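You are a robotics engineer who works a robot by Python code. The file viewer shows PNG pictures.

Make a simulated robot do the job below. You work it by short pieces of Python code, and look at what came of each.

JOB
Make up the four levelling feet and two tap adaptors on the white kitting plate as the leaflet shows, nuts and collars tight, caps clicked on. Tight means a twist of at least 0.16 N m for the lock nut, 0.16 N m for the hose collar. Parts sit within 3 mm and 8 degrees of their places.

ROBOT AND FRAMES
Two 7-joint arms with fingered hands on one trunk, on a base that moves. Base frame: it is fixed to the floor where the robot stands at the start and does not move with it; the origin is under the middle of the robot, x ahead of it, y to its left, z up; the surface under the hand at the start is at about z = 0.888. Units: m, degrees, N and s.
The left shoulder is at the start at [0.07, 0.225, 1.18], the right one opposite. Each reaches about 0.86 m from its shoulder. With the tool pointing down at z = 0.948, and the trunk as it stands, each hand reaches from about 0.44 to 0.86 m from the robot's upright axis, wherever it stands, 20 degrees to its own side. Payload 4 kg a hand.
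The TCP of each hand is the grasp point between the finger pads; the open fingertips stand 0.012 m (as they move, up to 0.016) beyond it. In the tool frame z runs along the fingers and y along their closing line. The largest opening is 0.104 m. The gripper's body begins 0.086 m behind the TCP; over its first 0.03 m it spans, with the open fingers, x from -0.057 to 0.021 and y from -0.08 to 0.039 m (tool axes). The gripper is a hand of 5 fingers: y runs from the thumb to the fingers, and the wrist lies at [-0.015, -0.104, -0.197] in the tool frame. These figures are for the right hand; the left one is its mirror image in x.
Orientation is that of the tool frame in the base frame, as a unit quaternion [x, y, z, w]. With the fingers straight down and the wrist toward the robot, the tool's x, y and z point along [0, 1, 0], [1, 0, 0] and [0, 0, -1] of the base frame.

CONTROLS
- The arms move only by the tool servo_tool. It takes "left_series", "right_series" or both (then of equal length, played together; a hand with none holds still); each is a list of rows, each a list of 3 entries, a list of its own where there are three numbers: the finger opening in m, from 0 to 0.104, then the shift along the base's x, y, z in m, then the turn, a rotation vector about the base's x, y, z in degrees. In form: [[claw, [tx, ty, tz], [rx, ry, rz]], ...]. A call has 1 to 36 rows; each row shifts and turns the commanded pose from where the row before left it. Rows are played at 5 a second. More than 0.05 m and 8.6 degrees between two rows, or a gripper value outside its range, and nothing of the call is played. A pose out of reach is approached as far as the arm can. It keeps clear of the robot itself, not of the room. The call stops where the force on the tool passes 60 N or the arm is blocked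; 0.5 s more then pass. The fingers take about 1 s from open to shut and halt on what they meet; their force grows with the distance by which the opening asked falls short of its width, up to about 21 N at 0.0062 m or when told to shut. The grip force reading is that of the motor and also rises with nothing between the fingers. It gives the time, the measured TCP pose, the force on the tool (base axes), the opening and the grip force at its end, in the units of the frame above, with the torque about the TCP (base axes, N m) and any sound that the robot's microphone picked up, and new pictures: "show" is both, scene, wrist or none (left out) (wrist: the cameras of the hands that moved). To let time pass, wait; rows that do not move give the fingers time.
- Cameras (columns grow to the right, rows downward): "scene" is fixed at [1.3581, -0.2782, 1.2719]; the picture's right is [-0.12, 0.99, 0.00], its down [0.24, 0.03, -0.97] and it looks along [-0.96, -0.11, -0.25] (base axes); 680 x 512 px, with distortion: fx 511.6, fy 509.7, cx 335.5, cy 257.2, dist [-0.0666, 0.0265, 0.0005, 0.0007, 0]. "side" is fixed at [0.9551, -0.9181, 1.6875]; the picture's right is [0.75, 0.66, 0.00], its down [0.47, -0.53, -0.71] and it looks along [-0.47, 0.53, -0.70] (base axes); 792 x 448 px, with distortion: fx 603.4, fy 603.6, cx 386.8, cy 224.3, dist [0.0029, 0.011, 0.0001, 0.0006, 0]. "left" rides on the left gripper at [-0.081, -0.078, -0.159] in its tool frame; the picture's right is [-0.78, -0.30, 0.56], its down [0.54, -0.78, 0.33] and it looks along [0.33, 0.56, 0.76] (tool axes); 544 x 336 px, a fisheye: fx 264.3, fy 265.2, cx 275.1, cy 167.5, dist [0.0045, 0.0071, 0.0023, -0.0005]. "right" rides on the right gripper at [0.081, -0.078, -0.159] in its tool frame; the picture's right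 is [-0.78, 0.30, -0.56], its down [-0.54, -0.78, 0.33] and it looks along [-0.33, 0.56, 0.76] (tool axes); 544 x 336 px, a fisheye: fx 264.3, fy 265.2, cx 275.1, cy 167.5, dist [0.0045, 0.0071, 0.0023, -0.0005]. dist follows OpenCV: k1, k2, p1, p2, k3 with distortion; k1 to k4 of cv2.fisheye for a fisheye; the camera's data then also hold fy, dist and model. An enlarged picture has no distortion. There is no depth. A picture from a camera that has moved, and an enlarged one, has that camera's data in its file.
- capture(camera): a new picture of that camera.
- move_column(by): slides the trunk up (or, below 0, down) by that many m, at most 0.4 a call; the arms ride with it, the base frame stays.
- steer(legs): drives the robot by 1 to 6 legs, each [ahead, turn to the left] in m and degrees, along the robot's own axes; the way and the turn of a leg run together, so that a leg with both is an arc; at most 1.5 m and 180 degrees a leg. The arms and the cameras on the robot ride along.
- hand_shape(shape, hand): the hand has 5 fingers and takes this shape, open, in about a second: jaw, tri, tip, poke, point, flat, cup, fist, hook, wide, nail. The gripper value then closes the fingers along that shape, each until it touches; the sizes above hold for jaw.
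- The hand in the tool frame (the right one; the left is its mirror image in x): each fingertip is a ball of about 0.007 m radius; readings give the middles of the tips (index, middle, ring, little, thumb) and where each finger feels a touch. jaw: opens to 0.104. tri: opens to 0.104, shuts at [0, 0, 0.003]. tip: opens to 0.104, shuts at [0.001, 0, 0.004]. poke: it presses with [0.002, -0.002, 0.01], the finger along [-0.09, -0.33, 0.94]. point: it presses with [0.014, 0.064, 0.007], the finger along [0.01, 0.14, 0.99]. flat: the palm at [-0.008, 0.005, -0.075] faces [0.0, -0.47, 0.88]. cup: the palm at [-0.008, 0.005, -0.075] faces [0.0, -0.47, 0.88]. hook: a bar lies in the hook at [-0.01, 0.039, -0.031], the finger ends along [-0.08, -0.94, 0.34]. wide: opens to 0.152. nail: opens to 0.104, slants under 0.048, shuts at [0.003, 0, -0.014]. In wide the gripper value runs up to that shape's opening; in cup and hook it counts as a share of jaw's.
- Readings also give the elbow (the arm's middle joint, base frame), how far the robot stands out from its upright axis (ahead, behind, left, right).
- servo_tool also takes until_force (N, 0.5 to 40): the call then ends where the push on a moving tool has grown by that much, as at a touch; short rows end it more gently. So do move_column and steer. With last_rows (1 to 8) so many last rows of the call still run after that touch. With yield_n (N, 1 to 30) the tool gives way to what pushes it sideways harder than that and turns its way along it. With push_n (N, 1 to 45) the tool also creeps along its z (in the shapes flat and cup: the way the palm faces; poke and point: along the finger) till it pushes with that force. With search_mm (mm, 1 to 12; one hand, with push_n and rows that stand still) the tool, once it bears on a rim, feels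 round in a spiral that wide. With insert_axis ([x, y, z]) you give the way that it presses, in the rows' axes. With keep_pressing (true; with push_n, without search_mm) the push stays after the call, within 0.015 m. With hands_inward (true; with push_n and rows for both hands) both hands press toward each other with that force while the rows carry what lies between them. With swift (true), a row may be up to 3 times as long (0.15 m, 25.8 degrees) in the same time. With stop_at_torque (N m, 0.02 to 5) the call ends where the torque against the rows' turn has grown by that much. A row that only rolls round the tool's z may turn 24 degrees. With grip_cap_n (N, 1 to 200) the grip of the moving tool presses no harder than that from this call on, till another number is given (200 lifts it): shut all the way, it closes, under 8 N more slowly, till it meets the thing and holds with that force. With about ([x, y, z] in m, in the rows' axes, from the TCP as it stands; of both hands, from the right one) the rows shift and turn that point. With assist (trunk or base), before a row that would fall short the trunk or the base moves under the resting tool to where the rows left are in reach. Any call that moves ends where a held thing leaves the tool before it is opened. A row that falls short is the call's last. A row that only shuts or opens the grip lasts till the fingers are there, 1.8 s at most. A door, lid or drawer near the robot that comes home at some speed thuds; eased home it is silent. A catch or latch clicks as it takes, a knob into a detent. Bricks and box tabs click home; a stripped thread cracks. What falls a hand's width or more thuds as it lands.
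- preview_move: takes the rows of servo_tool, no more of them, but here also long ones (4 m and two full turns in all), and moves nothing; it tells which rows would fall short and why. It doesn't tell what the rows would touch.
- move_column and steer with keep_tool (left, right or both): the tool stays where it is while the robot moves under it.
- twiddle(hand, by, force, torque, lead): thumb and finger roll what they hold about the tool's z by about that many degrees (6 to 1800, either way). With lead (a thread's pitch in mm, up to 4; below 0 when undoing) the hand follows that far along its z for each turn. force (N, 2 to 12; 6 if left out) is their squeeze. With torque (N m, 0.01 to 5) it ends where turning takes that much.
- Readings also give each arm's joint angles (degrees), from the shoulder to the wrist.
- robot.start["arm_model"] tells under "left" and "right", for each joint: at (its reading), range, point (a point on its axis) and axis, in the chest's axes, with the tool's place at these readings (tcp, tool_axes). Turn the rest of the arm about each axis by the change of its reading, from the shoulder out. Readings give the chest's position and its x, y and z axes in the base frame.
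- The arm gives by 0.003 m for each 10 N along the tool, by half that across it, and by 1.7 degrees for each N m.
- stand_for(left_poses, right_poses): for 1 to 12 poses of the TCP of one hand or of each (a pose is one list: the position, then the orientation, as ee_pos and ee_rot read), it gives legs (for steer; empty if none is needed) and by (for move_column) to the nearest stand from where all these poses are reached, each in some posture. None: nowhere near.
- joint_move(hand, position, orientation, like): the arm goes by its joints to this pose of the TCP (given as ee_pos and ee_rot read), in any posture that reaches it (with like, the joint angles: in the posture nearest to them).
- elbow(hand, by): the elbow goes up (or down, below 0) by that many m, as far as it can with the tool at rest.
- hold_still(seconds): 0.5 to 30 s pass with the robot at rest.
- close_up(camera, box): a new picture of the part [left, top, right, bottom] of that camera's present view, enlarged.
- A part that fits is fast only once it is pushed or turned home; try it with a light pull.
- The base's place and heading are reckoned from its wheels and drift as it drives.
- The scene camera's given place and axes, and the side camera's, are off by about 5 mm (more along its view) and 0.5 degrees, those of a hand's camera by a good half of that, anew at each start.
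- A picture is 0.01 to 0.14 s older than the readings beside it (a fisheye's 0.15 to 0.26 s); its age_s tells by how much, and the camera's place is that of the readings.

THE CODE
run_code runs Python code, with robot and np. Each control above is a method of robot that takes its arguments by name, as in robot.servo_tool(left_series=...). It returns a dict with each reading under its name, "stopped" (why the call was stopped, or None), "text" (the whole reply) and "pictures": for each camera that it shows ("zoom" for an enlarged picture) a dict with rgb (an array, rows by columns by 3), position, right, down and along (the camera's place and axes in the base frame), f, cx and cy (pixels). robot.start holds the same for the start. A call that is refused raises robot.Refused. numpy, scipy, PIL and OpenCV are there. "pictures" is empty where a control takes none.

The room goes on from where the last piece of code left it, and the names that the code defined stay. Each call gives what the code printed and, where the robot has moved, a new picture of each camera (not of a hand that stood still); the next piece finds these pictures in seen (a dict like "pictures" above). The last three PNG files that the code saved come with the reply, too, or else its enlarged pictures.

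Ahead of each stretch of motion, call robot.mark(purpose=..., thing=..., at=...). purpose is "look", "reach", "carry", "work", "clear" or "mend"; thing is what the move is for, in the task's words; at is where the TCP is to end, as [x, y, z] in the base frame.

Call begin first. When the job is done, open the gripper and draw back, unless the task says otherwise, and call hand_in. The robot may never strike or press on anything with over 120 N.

Request:
begin()

```text
The code runs in /workdir/runs/start0.
clock: 0.0
left_ee_pos: [0.6109, -0.0149, 1.146]
left_ee_rot: [0.706, 0.709, 0.006, -0.001]
left_ft_force: [0.1, 0.3, 0.0]
left_moment: [0.06, 0.0, 0.01]
left_grip_width: 0.1037
left_finger_force: 0.0
left_shape: jaw
left_fingertips: [[-0.005, 0.0568, 0.0028], [0.0114, 0.0585, 0.0048], [0.0275, 0.0605, 0.0008], [0.0429, 0.057, -0.0189], [-0.0001, -0.0592, 0.0018]]
left_joint angles: [84.6, 9.1, -51.8, 87.7, 42.7, -109.2, 55.3]
left_elbow: [0.399, 0.2593, 1.1613]
right_ee_pos: [0.3754, -0.4843, 1.2094]
right_ee_rot: [0.709, 0.705, -0.004, -0.001]
right_ft_force: [0.1, 0.4, 0.2]
right_moment: [0.03, -0.01, -0.02]
right_grip_width: 0.1036
right_finger_force: 0.0
right_shape: jaw
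right_fingertips: [[0.0061, 0.0577, 0.0027], [-0.0114, 0.059, 0.0039], [-0.0281, 0.059, 0.0001], [-0.0427, 0.0568, -0.0195], [-0.0001, -0.0594, 0.0022]]
right_joint angles: [53.5, 110.6, -17.0, 113.4, 106.9, -82.8, 15.7]
right_elbow: [-0.0061, -0.5398, 1.2571]
trunk travel left (down, up): [-0.675, 0.265]
robot x, y, heading: [-0.0006, 0.0016, -0.1]
stands out: [0.687, 0.269, 0.31, 0.634]
chest position: [0.0167, -0.0261, 1.1852]
chest axes: [[0.9999, 0.0003, -0.0141], [0.0, 0.9998, 0.0218], [0.0141, -0.0217, 0.9997]]
at 0 s; pictures: scene, right, left, side
```

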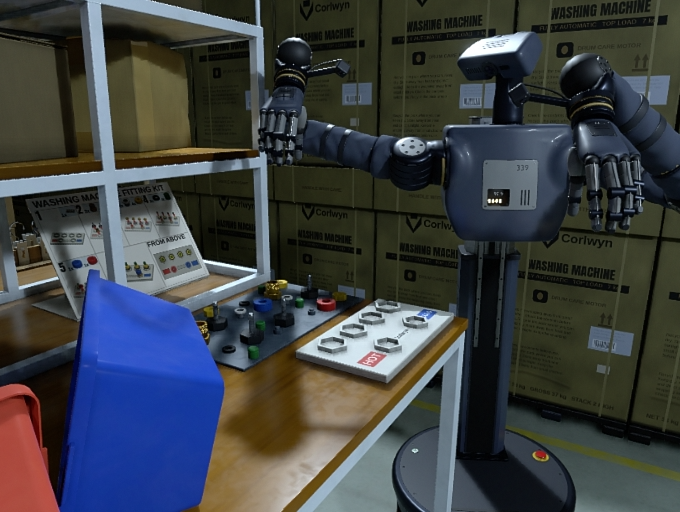

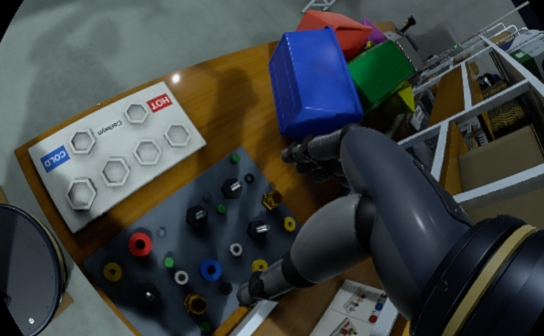

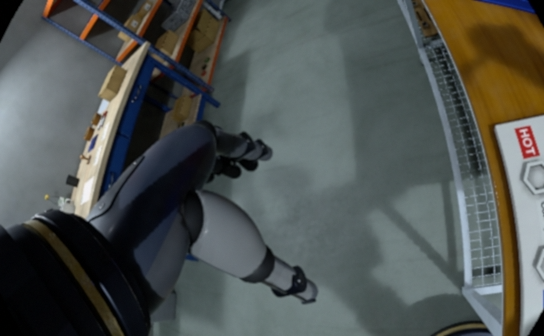

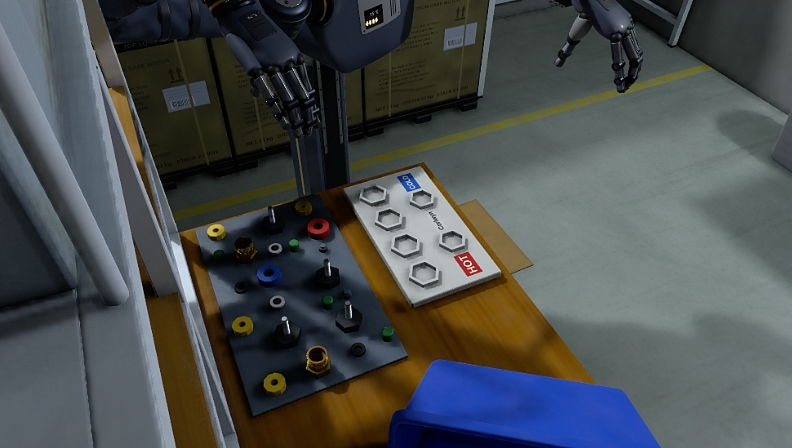

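```python
import json, os
from PIL import Image
print(robot.start.keys())
print(json.dumps(robot.start['arm_model'],default=str))
r=robot.close_up(camera='scene',box=[15,170,215,320])
z=r['pictures']['zoom']; print({k:(v if k!='rgb' else v.shape) for k,v in z.items()})
print(r['text'])
Image.fromarray(z['rgb']).save('leaf.png')
for c,p in robot.start['pictures'].items(): print(c,{k:(v if k!='rgb' else v.shape) for k,v in p.items()})
```

```text
dict_keys(['stopped', 'text', 'clock', 'left_ee_pos', 'left_ee_rot', 'left_ft_force', 'left_moment', 'left_grip_width', 'left_finger_force', 'left_shape', 'left_fingertips', 'left_joint angles', 'left_elbow', 'right_ee_pos', 'right_ee_rot', 'right_ft_force', 'right_moment', 'right_grip_width', 'right_finger_force', 'right_shape', 'right_fingertips', 'right_joint angles', 'right_elbow', 'trunk travel left (down, up)', 'robot x, y, heading', 'stands out', 'chest position', 'chest axes', 'pictures', 'arm_model'])
{"left": {"at": [84.59, 9.07, -51.78, 87.67, 42.73, -109.25, 55.27], "range": [[-66.0, 170.0], [-23.0, 147.0], [-147.0, 147.0], [2.0, 144.0], [-164.0, 164.0], [-115.0, 115.0], [-172.0, 172.0]], "point": [[0.0535, 0.1805, -0.0077], [0.0536, 0.2505, -0.0092], [0.151, 0.2659, -0.0174], [0.3818, 0.2866, -0.024], [0.4225, 0.2154, 0.0353], [0.4673, 0.0561, 0.1659], [0.5019, 0.0548, 0.1231]], "axis": [[-0.0003, -0.9998, 0.0217], [0.0803, 0.0217, 0.9965], [-0.9844, -0.1555, 0.0827], [0.0339, -0.628, -0.7775], [-0.2128, 0.7556, -0.6196], [-0.6377, -0.5878, -0.4978], [-0.6288, 0.0239, 0.7772]], "slides": [false, false, false, false, false, false, false], "tcp": [0.5785, 0.035, -0.0271], "tool_axes": [[-0.0024, 0.9995, -0.0327], [0.9994, 0.0035, 0.0341], [0.0342, -0.0326, -0.9989]]}, "right": {"at": [53.46, 110.59, -16.97, 113.42, 106.94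, -82.77, 15.75], "range": [[-66.0, 170.0], [-23.0, 147.0], [-147.0, 147.0], [2.0, 144.0], [-164.0, 164.0], [-115.0, 115.0], [-172.0, 172.0]], "point": [[0.0534, -0.1294, -0.001], [0.0534, -0.1994, 0.0006], [0.0251, -0.2916, 0.0229], [-0.0253, -0.5085, 0.0874], [0.058, -0.4977, 0.1439], [0.2329, -0.437, 0.2447], [0.2669, -0.4393, 0.2016]], "axis": [[-0.0003, -0.9998, 0.0217], [-0.5841, -0.0175, -0.8115], [-0.2858, -0.9313, 0.2257], [-0.5562, 0.353, 0.7523], [0.8296, 0.2881, 0.4782], [0.2079, -0.9544, 0.2143], [0.6185, -0.0414, -0.7847]], "slides": [false, false, false, false, false, false, false], "tcp": [0.3415, -0.4321, 0.0493], "tool_axes": [[0.0056, 0.9988, -0.0484], [0.9998, -0.0045, 0.0213], [0.0211, -0.0485, -0.9986]]}}
{'position': array([ 1.3581, -0.2782,  1.2719]), 'right': array([-0.1173,  0.9931,  0.    ]), 'down': array([ 0.2449,  0.0289, -0.9691]), 'along': array([-0.9624, -0.1137, -0.2466]), 'f': 1672.7, 'cx': 1075.6, 'cy': 298.0, 'age_s': 0.093, 'rgb': (513, 680, 3)}
3.27 times; it has an f, cx and cy of its own
scene {'position': array([ 1.3581, -0.2782,  1.2719]), 'right': array([-0.1173,  0.9931,  0.    ]), 'down': array([ 0.2449,  0.0289, -0.9691]), 'along': array([-0.9624, -0.1137, -0.2466]), 'f': 511.6, 'cx': 335.5, 'cy': 257.2, 'fy': 509.7, 'dist': array([-0.0666,  0.0265,  0.0005,  0.0007,  0.    ]), 'model': 'radial', 'age_s': 0.093, 'rgb': (512, 680, 3)}
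right {'position': array([ 0.2988, -0.4027,  1.3682]), 'right': array([ 0.2972, -0.774 ,  0.5592]), 'down': array([-0.7809, -0.5339, -0.324 ]), 'along': array([ 0.5493, -0.3404, -0.7631]), 'f': 264.3, 'cx': 275.1, 'cy': 167.5, 'fy': 265.2, 'dist': array([ 0.0045,  0.0071,  0.0023, -0.0005]), 'model': 'fisheye', 'age_s': 0.262, 'rgb': (336, 544, 3)}
left {'position': array([ 0.5314, -0.097 ,  1.3053]), 'right': array([-0.2901, -0.7703, -0.5679]), 'down': array([-0.776 ,  0.5366, -0.3316]), 'along': array([ 0.5601,  0.3444, -0.7534]), 'f': 264.3, 'cx': 275.1, 'cy': 167.5, 'fy': 265.2, 'dist': array([ 0.0045,  0.0071,  0.0023, -0.0005]), 'model': 'fisheye', 'age_s': 0.228, 'rgb': (336, 544, 3)}
side {'position': array([ 0.9551, -0.9181,  1.6875]), 'right': array([0.7473, 0.6644, 0.    ]), 'down': array([ 0.4667, -0.525 , -0.7117]), 'along': array([-0.4729,  0.5319, -0.7024]), 'f': 603.4, 'cx': 386.8, 'cy': 224.3, 'fy': 603.6, 'dist': array([0.0029, 0.011 , 0.0001, 0.0006, 0.    ]), 'model': 'radial', 'age_s': 0.076, 'rgb': (448, 792, 3)}
at 0 s; pictures: leaf.png
```

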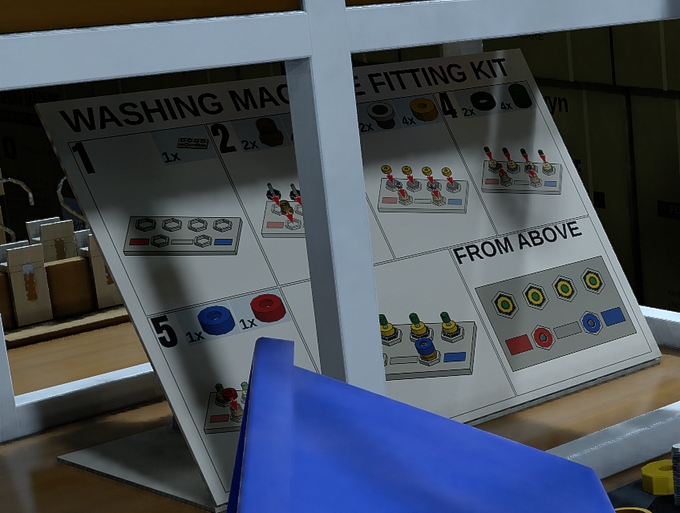

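```python
def zoom(cam,box,name=None,up=1,gain=1.0):
    r=robot.close_up(camera=cam,box=box)
    z=r['pictures']['zoom']
    if name:
        a=z['rgb']
        if gain!=1.0: a=np.clip(255*(a/255.)**(1/gain),0,255).astype(np.uint8)
        im=Image.fromarray(a)
        if up!=1: im=im.resize((int(im.width*up),int(im.height*up)),Image.LANCZOS)
        im.save(name)
    return z
zoom('scene',[105,180,205,255],'a.png',1.6,1.5)
zoom('scene',[35,190,135,265],'b.png',1.6,1.5)
zoom('scene',[110,230,210,305],'c.png',1.6,1.5)
```

```text
at 0 s; pictures: a.png, b.png, c.png
```

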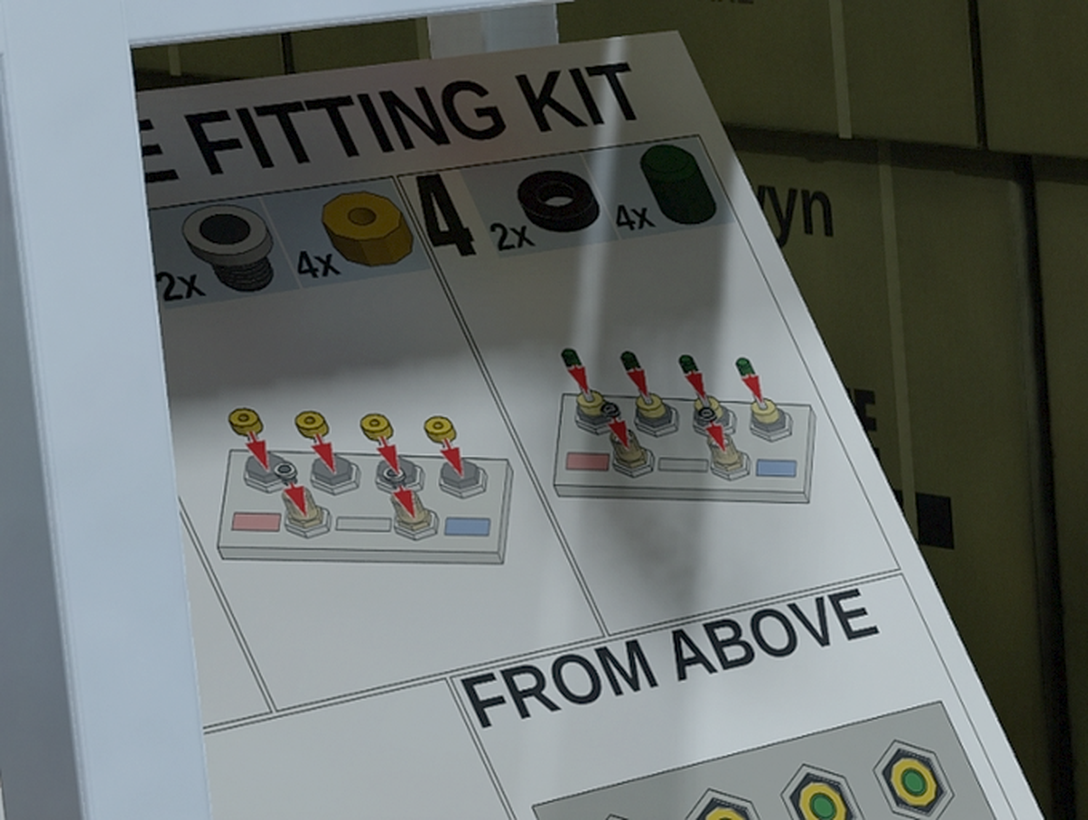

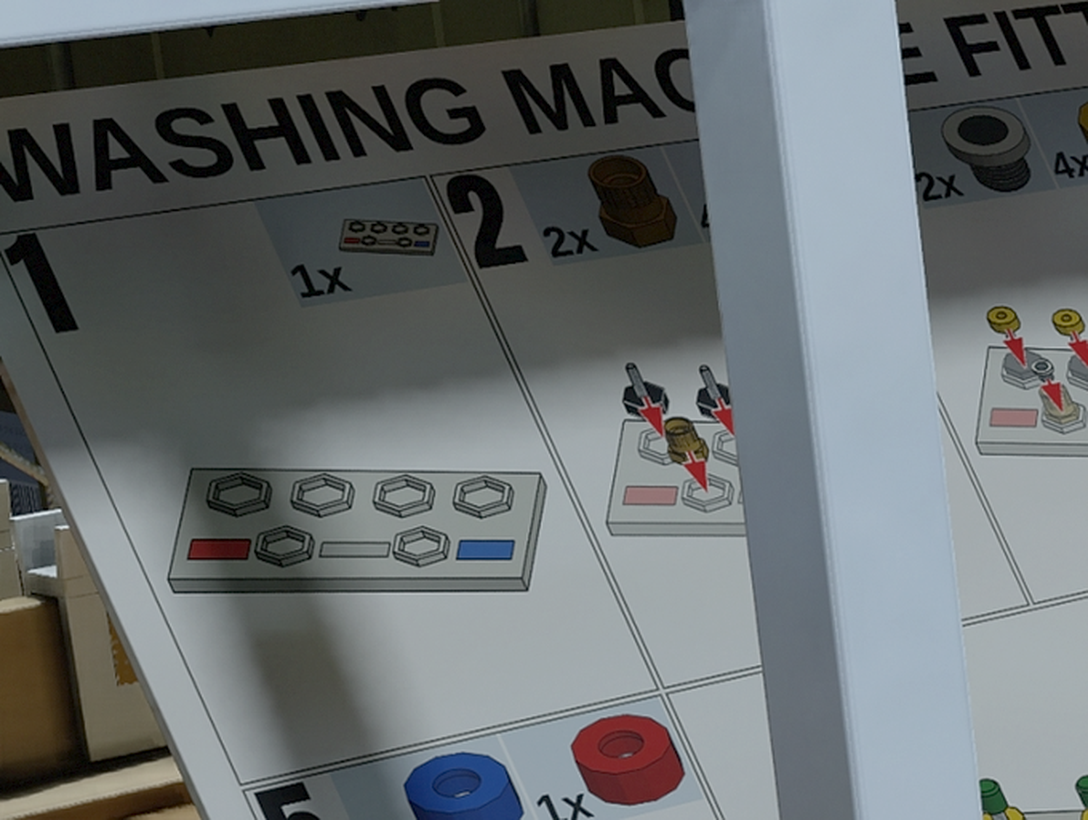

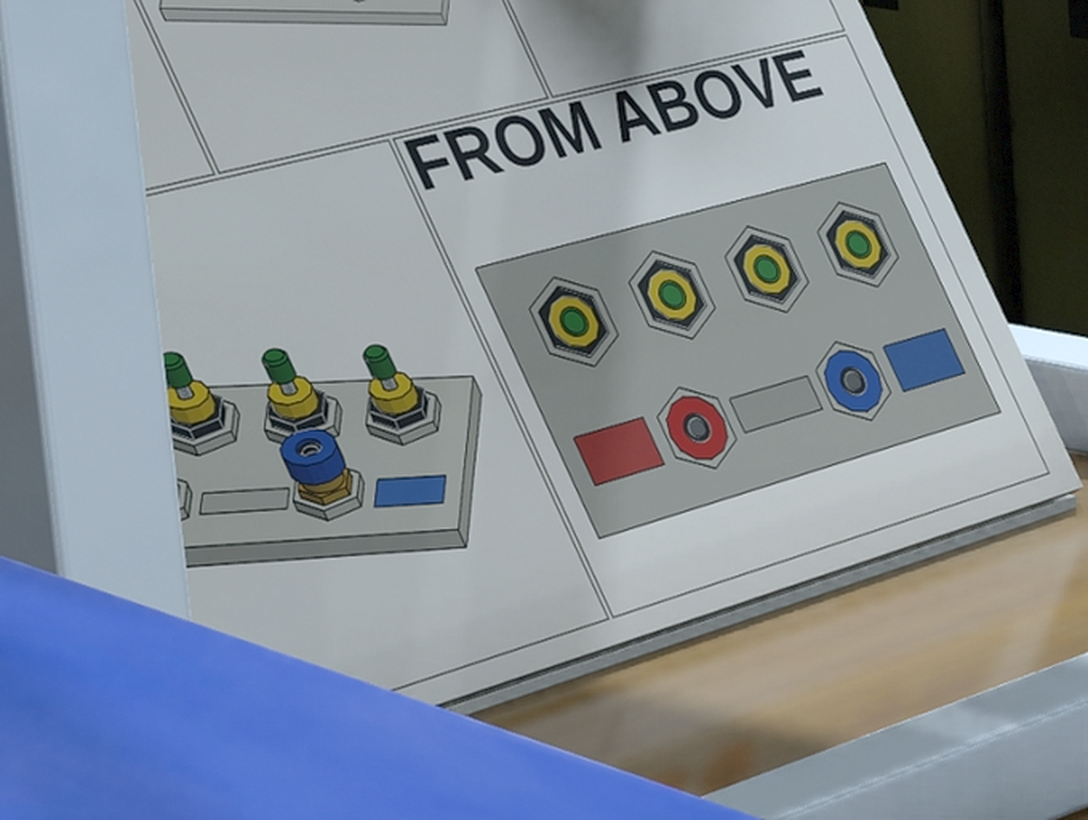

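```python
Z={}
Z['side_all']=zoom('side',[180,150,530,420],'a.png',1.6,1.3)
Z['s1']=zoom('side',[195,190,345,300],'b.png',1.6,1.5)
Z['s2']=zoom('side',[220,280,410,410],'c.png',1.6,1.5)
for k in Z: print(k,Z[k]['rgb'].shape,Z[k]['f'])
```

```text
side_all (447, 792, 3) 999.7
s1 (447, 792, 3) 2453.4
s2 (447, 792, 3) 2077.4
at 0 s; pictures: a.png, b.png, c.png
```

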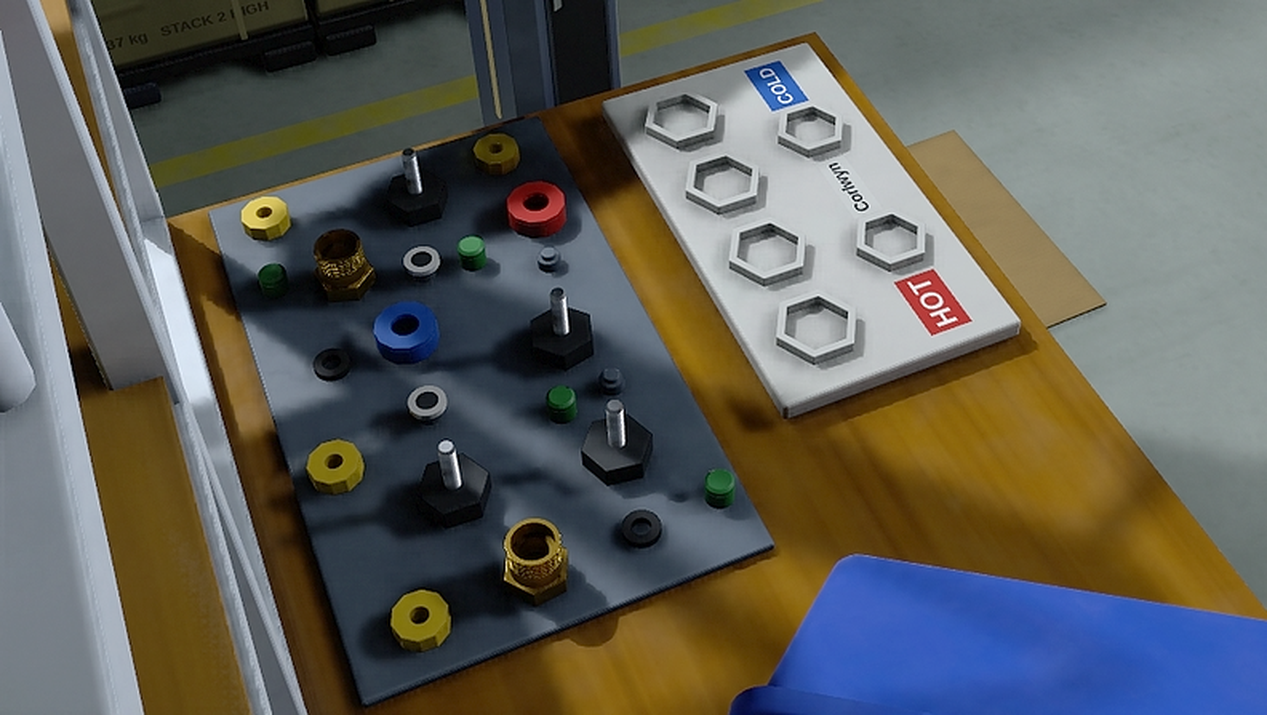

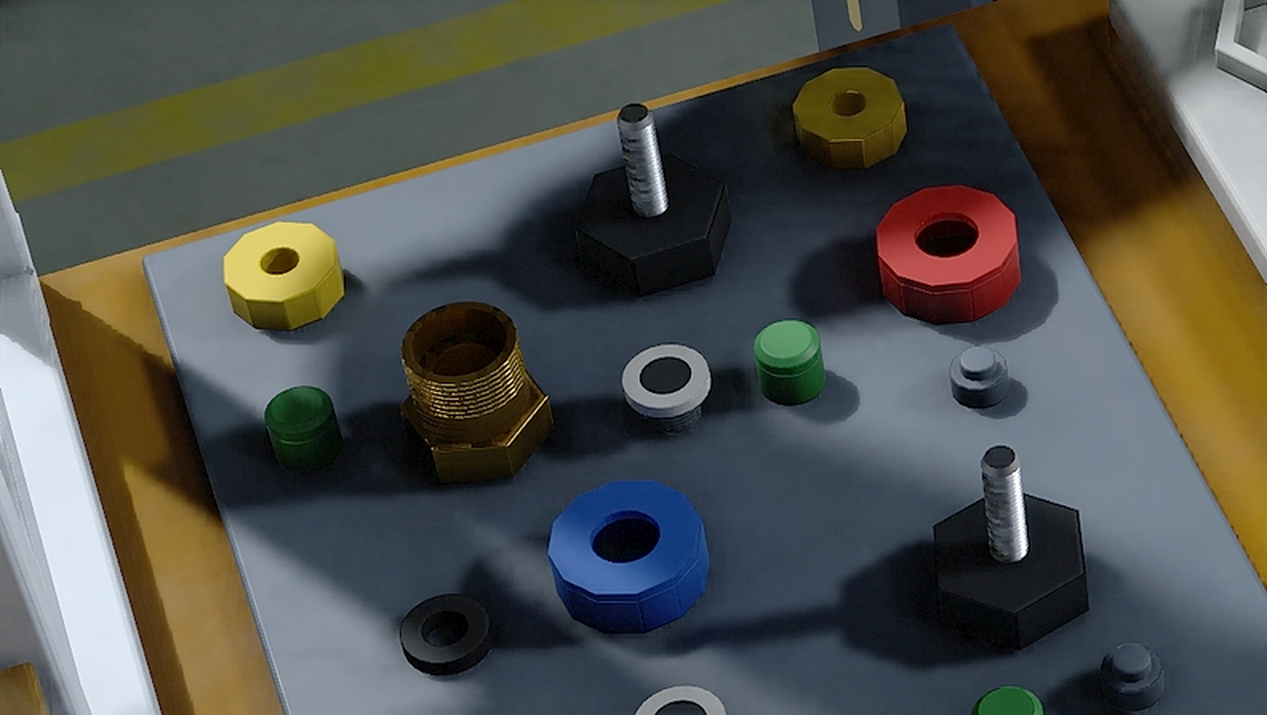

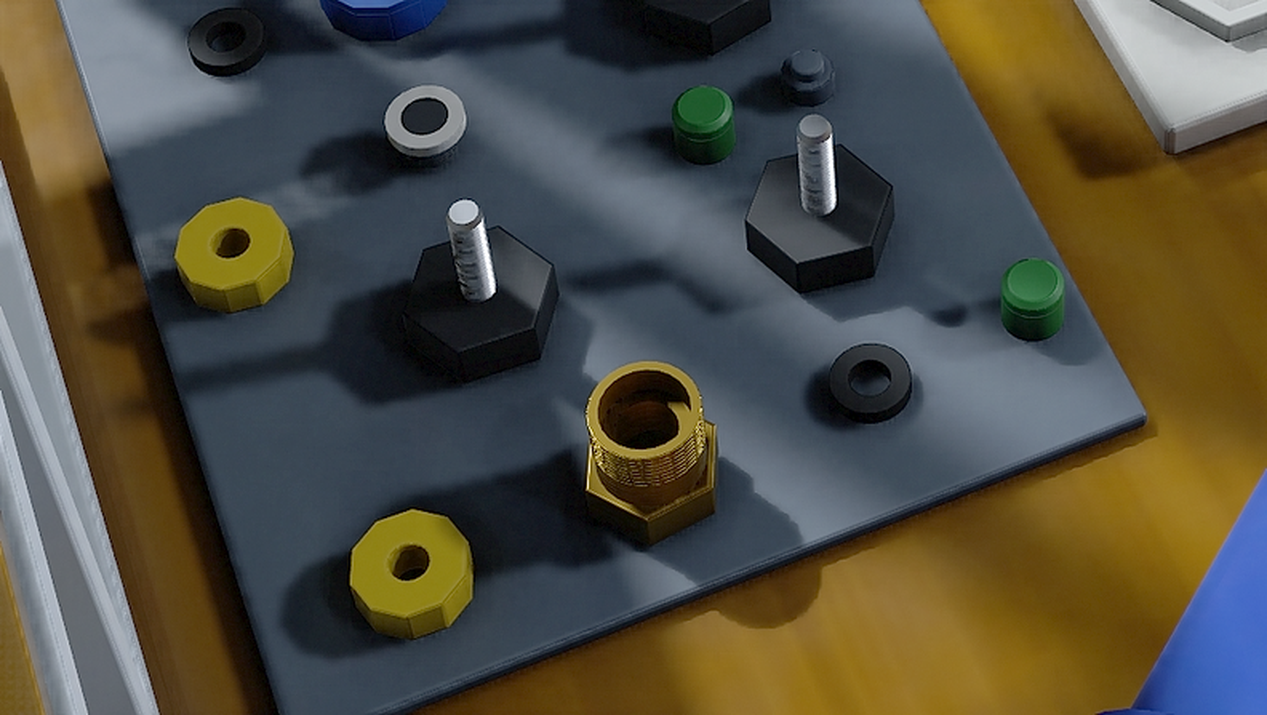

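```python
Z['sc1']=zoom('scene',[180,255,370,385],'a.png',1.8,1.5)
Z['sc2']=zoom('scene',[285,275,475,395],'b.png',1.8,1.2)
Z['r1']=zoom('right',[80,140,320,336],'c.png',2.2,1.5)
for k in Z: print(k,Z[k]['rgb'].shape,Z[k]['f'])
```

```text
side_all (447, 792, 3) 999.7
s1 (447, 792, 3) 2453.4
s2 (447, 792, 3) 2077.4
sc1 (513, 680, 3) 1814.1
sc2 (513, 680, 3) 1816.5
r1 (544, 544, 3) 422.6
at 0 s; pictures: a.png, b.png, c.png
```

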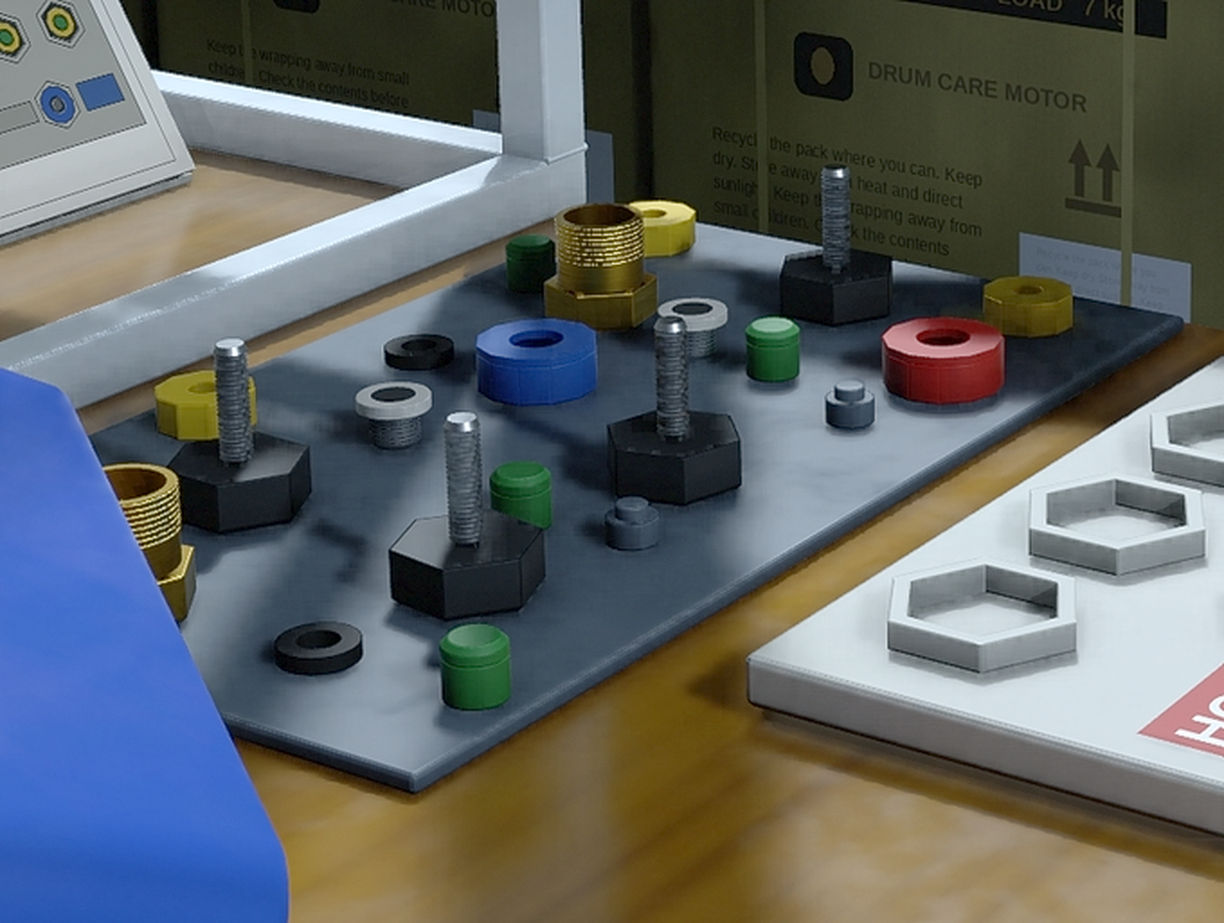

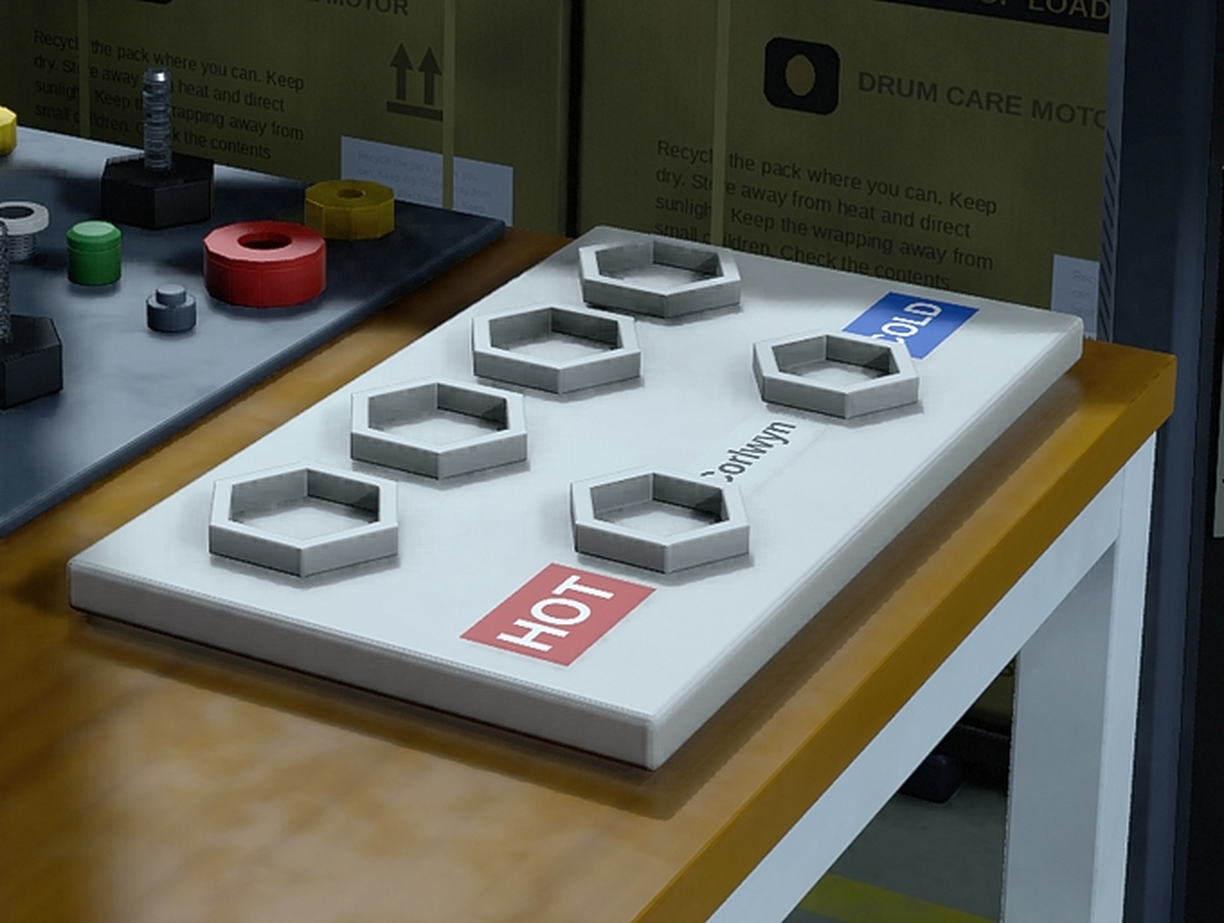

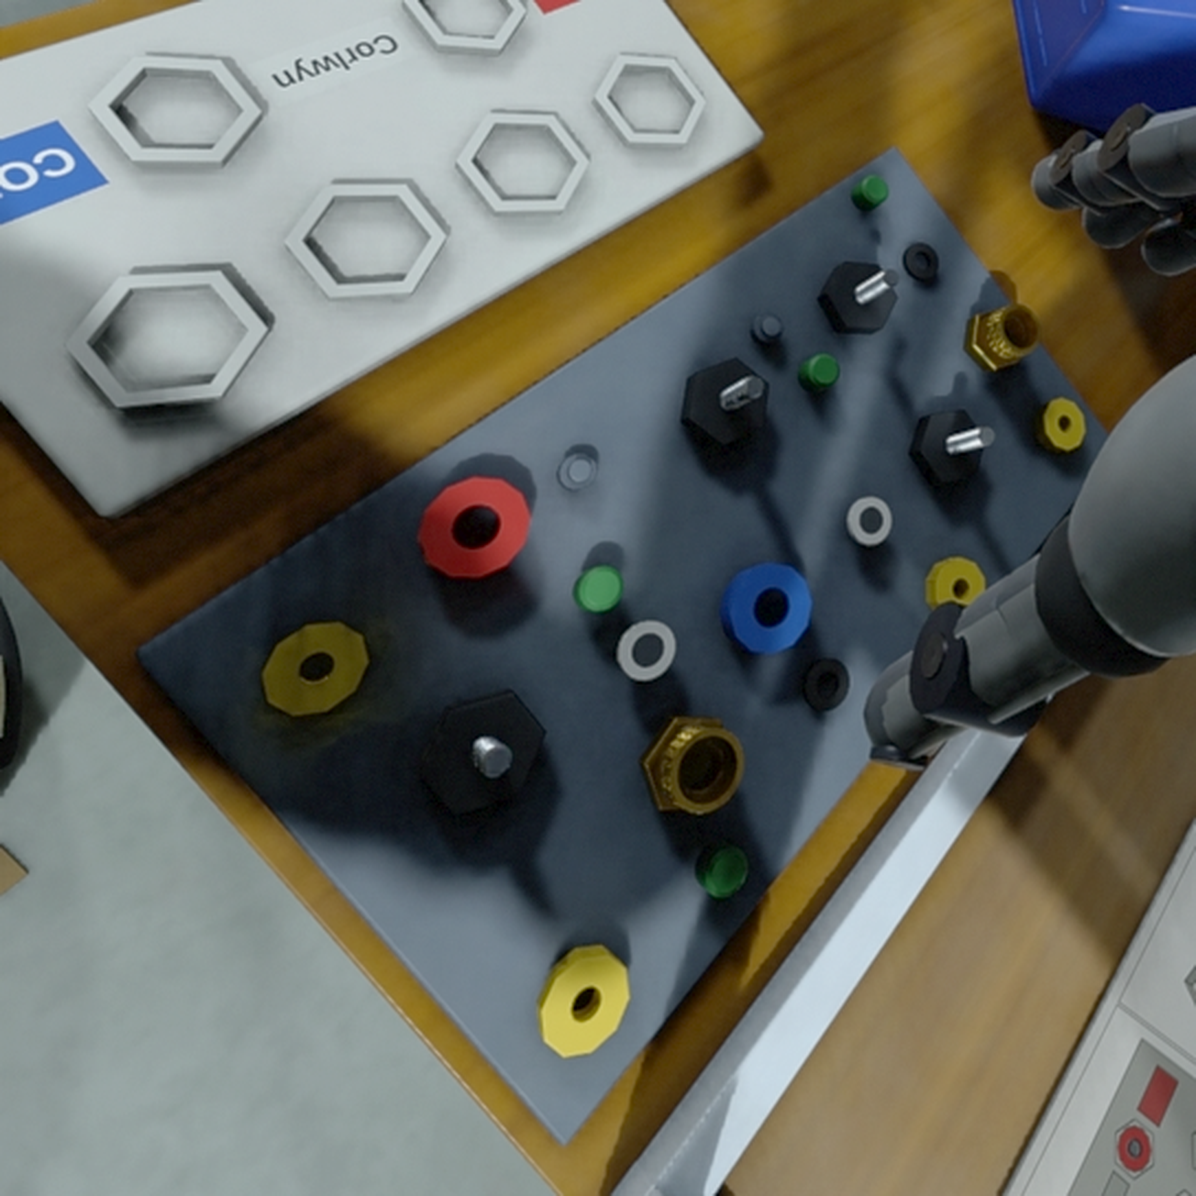

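```python
from scipy.spatial.transform import Rotation as Rot
from scipy.optimize import least_squares
import cv2
np.set_printoptions(precision=4,suppress=True,linewidth=160)
def ray(c,u,v):
    d=c['right']*(u-c['cx'])/c['f']+c['down']*(v-c['cy'])/c['f']+c['along']
    return np.array(c['position']),d/np.linalg.norm(d)
def proj(c,P):
    P=np.asarray(P,float); d=P-c['position']
    x=d@c['right'];y=d@c['down'];z=d@c['along']
    if 'model' in c and c.get('dist') is not None:
        k=c['dist']; a=x/z;b=y/z
        if c['model']=='fisheye':
            rr=np.hypot(x,y); th=np.arctan2(rr,z); td=th*(1+k[0]*th**2+k[1]*th**4+k[2]*th**6+k[3]*th**8)
            a=x/rr*td;b=y/rr*td
        else:
            r2=a*a+b*b; s=1+k[0]*r2+k[1]*r2*r2+k[4]*r2**3
            a,b=a*s+2*k[2]*a*b+k[3]*(r2+2*a*a), b*s+k[2]*(r2+2*b*b)+2*k[3]*a*b
        return np.stack([c['cx']+c['f']*a,c['cy']+c['fy']*b],-1)
    return np.stack([c['cx']+c['f']*x/z,c['cy']+c['f']*y/z],-1)
def tri(rays):
    A=np.zeros((3,3));b=np.zeros(3)
    for o,d in rays:
        M=np.eye(3)-np.outer(d,d);A+=M;b+=M@o
    p=np.linalg.solve(A,b)
    return p,[np.linalg.norm(np.cross(p-o,d)) for o,d in rays]
def un(p,s): return ((p[0]+0.5)/s-0.5,(p[1]+0.5)/s-0.5)
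side={'F1':(409,152),'F2':(558,293),'F3':(614,406),'F4':(446,446),'N1':(496,150),'N2':(264,212),'N3':(334,461),'N4':(419,615),'R':(537,202),'B':(405,324),
'C1':(471,246),'C2':(272,272),'C3':(561,396),'C4':(720,480),'S1':(421,258),'S2':(427,400),'W1':(331,361),'W2':(641,524),'A1':(338,246),'A2':(533,540),
'P1':(682,115),'P2':(723,179),'P3':(767,248),'P4':(816,322),'Q1':(810,127),'Q2':(891,236),'G1':(548,253),'G2':(610,375),'M1':(773,546),'M2':(540,117),'M3':(209,211),'T1':(786,410),'T2':(603,101)}
sc1={'F1':(835,169),'F2':(671,321),'F3':(461,417),'F4':(230,343),'N1':(1028,290),'N2':(651,210),'R':(943,335),'B':(536,338),'C1':(773,325),'C2':(530,243),'C3':(520,472),'C4':(474,637),
'S1':(692,308),'S2':(393,394),'W1':(418,345),'W2':(318,637),'A1':(599,214),'G1':(849,386),'G2':(631,503),'M1':(415,780),'M2':(1183,317),'T1':(750,660)}
sc2={'P1':(658,262),'P2':(555,337),'P3':(438,415),'P4':(303,504),'Q1':(835,361),'Q2':(659,502),'T2':(597,227)}
r1={'F1':(493,758),'F2':(756,389),'F3':(889,280),'F4':(986,436),'N1':(316,667),'N2':(586,1001),'N3':(960,585),'N4':(1064,423),'R':(476,527),'B':(770,607),'C1':(599,589),'C2':(727,872),'C3':(823,371),'C4':(873,190),
'S1':(646,650),'S2':(869,521),'W1':(827,684),'W2':(921,261),'A1':(706,767),'A2':(1019,325),'P1':(167,340),'P2':(366,238),'P3':(523,161),'P4':(650,98),'Q1':(176,110),'G1':(578,470),'G2':(769,327),'M1':(893,148),'M2':(139,654),'M3':(567,1142),'T1':(763,135),'T2':(107,515)}
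obs={}
for dct,key,s in [(side,'side_all',1.6),(sc1,'sc1',1.8),(sc2,'sc2',1.8),(r1,'r1',2.2)]:
    for k,p in dct.items(): obs.setdefault(k,[]).append((key,un(p,s)))
P0={}
for k,o in obs.items():
    p,e=tri([ray(Z[c],*uv) for c,uv in o]); P0[k]=p
    print(k,p,np.round(np.array(e)*1000,1))
```

```text
F1 [ 0.2768 -0.469   0.9533] [0.8 3.9 4.5]
F2 [ 0.4397 -0.4917  0.9516] [2.9 3.8 6.1]
F3 [ 0.5255 -0.5307  0.9501] [3.2 2.  4.4]
F4 [ 0.476  -0.6144  0.9518] [2.3 1.6 3.4]
N1 [ 0.2831 -0.4018  0.9127] [1.3 5.2 6.3]
N2 [ 0.2142 -0.5499  0.9163] [0.3 4.1 4. ]
N3 [ 0.4118 -0.6499  0.9152] [1.5 1.5]
N4 [ 0.5256 -0.6839  0.913 ] [2.2 2.2]
R [ 0.3458 -0.4224  0.9171] [2.2 4.5 6.4]
B [ 0.3634 -0.5537  0.9175] [1.4 3.1 4.1]
C1 [ 0.3427 -0.4794  0.9172] [1.8 4.  5.1]
C2 [ 0.2651 -0.5822  0.9187] [0.9 3.7 4.4]
C3 [ 0.477  -0.5286  0.9158] [2.6 2.6 4.7]
C4 [ 0.5895 -0.5103  0.9142] [3.3 1.8 4.6]
S1 [ 0.328  -0.5095  0.9179] [1.3 3.7 4.7]
S2 [ 0.419  -0.5845  0.9167] [1.9 2.4 3.9]
W1 [ 0.3445 -0.5996  0.9069] [1.  3.  3.8]
W2 [ 0.5719 -0.5583  0.9045] [3.  1.7 4.2]
A1 [ 0.2967 -0.5485  0.9397] [1.  3.5 4. ]
A2 [ 0.5514 -0.6198  0.9387] [2.1 2.1]
P1 [ 0.3616 -0.2936  0.9188] [2.9 5.1 7.7]
P2 [ 0.4278 -0.3226  0.9178] [2.4 4.4 6.6]
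P3 [ 0.4928 -0.3522  0.9177] [2.2 4.1 6. ]
P4 [ 0.5582 -0.3816  0.9179] [2.8 3.1 5.4]
Q1 [ 0.4383 -0.2401  0.9167] [2.3 5.4 7.5]
Q2 [ 0.5472 -0.2851  0.9174] [0.6 0.6]
G1 [ 0.3824 -0.4472  0.9117] [1.7 3.9 5.2]
G2 [ 0.4851 -0.4938  0.9107] [2.1 2.9 4.6]
M1 [ 0.6347 -0.5141  0.8959] [2.6 2.4 4.5]
M2 [ 0.2697 -0.3491  0.9   ] [2.9 5.9 8.4]
M3 [ 0.1755 -0.5712  0.9076] [1.6 1.6]
T1 [ 0.5828 -0.4404  0.9081] [2.3 3.9 5.4]
T2 [ 0.3036 -0.3152  0.9112] [3.1 5.3 7.8]
at 0 s; pictures: none, as the robot has not moved
```

```python
Z['scA']=zoom('scene',[0,100,330,400],'a.png',1.8,1.3)
Z['sdA']=zoom('side',[0,0,400,448],'b.png',1.6,1.2)
im=Image.fromarray(robot.start['pictures']['right']['rgb']).resize((544*3,336*3),Image.LANCZOS); im.save('c.png')
for k in ['scA','sdA']: print(k,Z[k]['rgb'].shape,Z[k]['f'])
```

```text
scA (513, 680, 3) 846.2
sdA (447, 792, 3) 602.9
at 0 s; pictures: a.png, b.png, c.png
```

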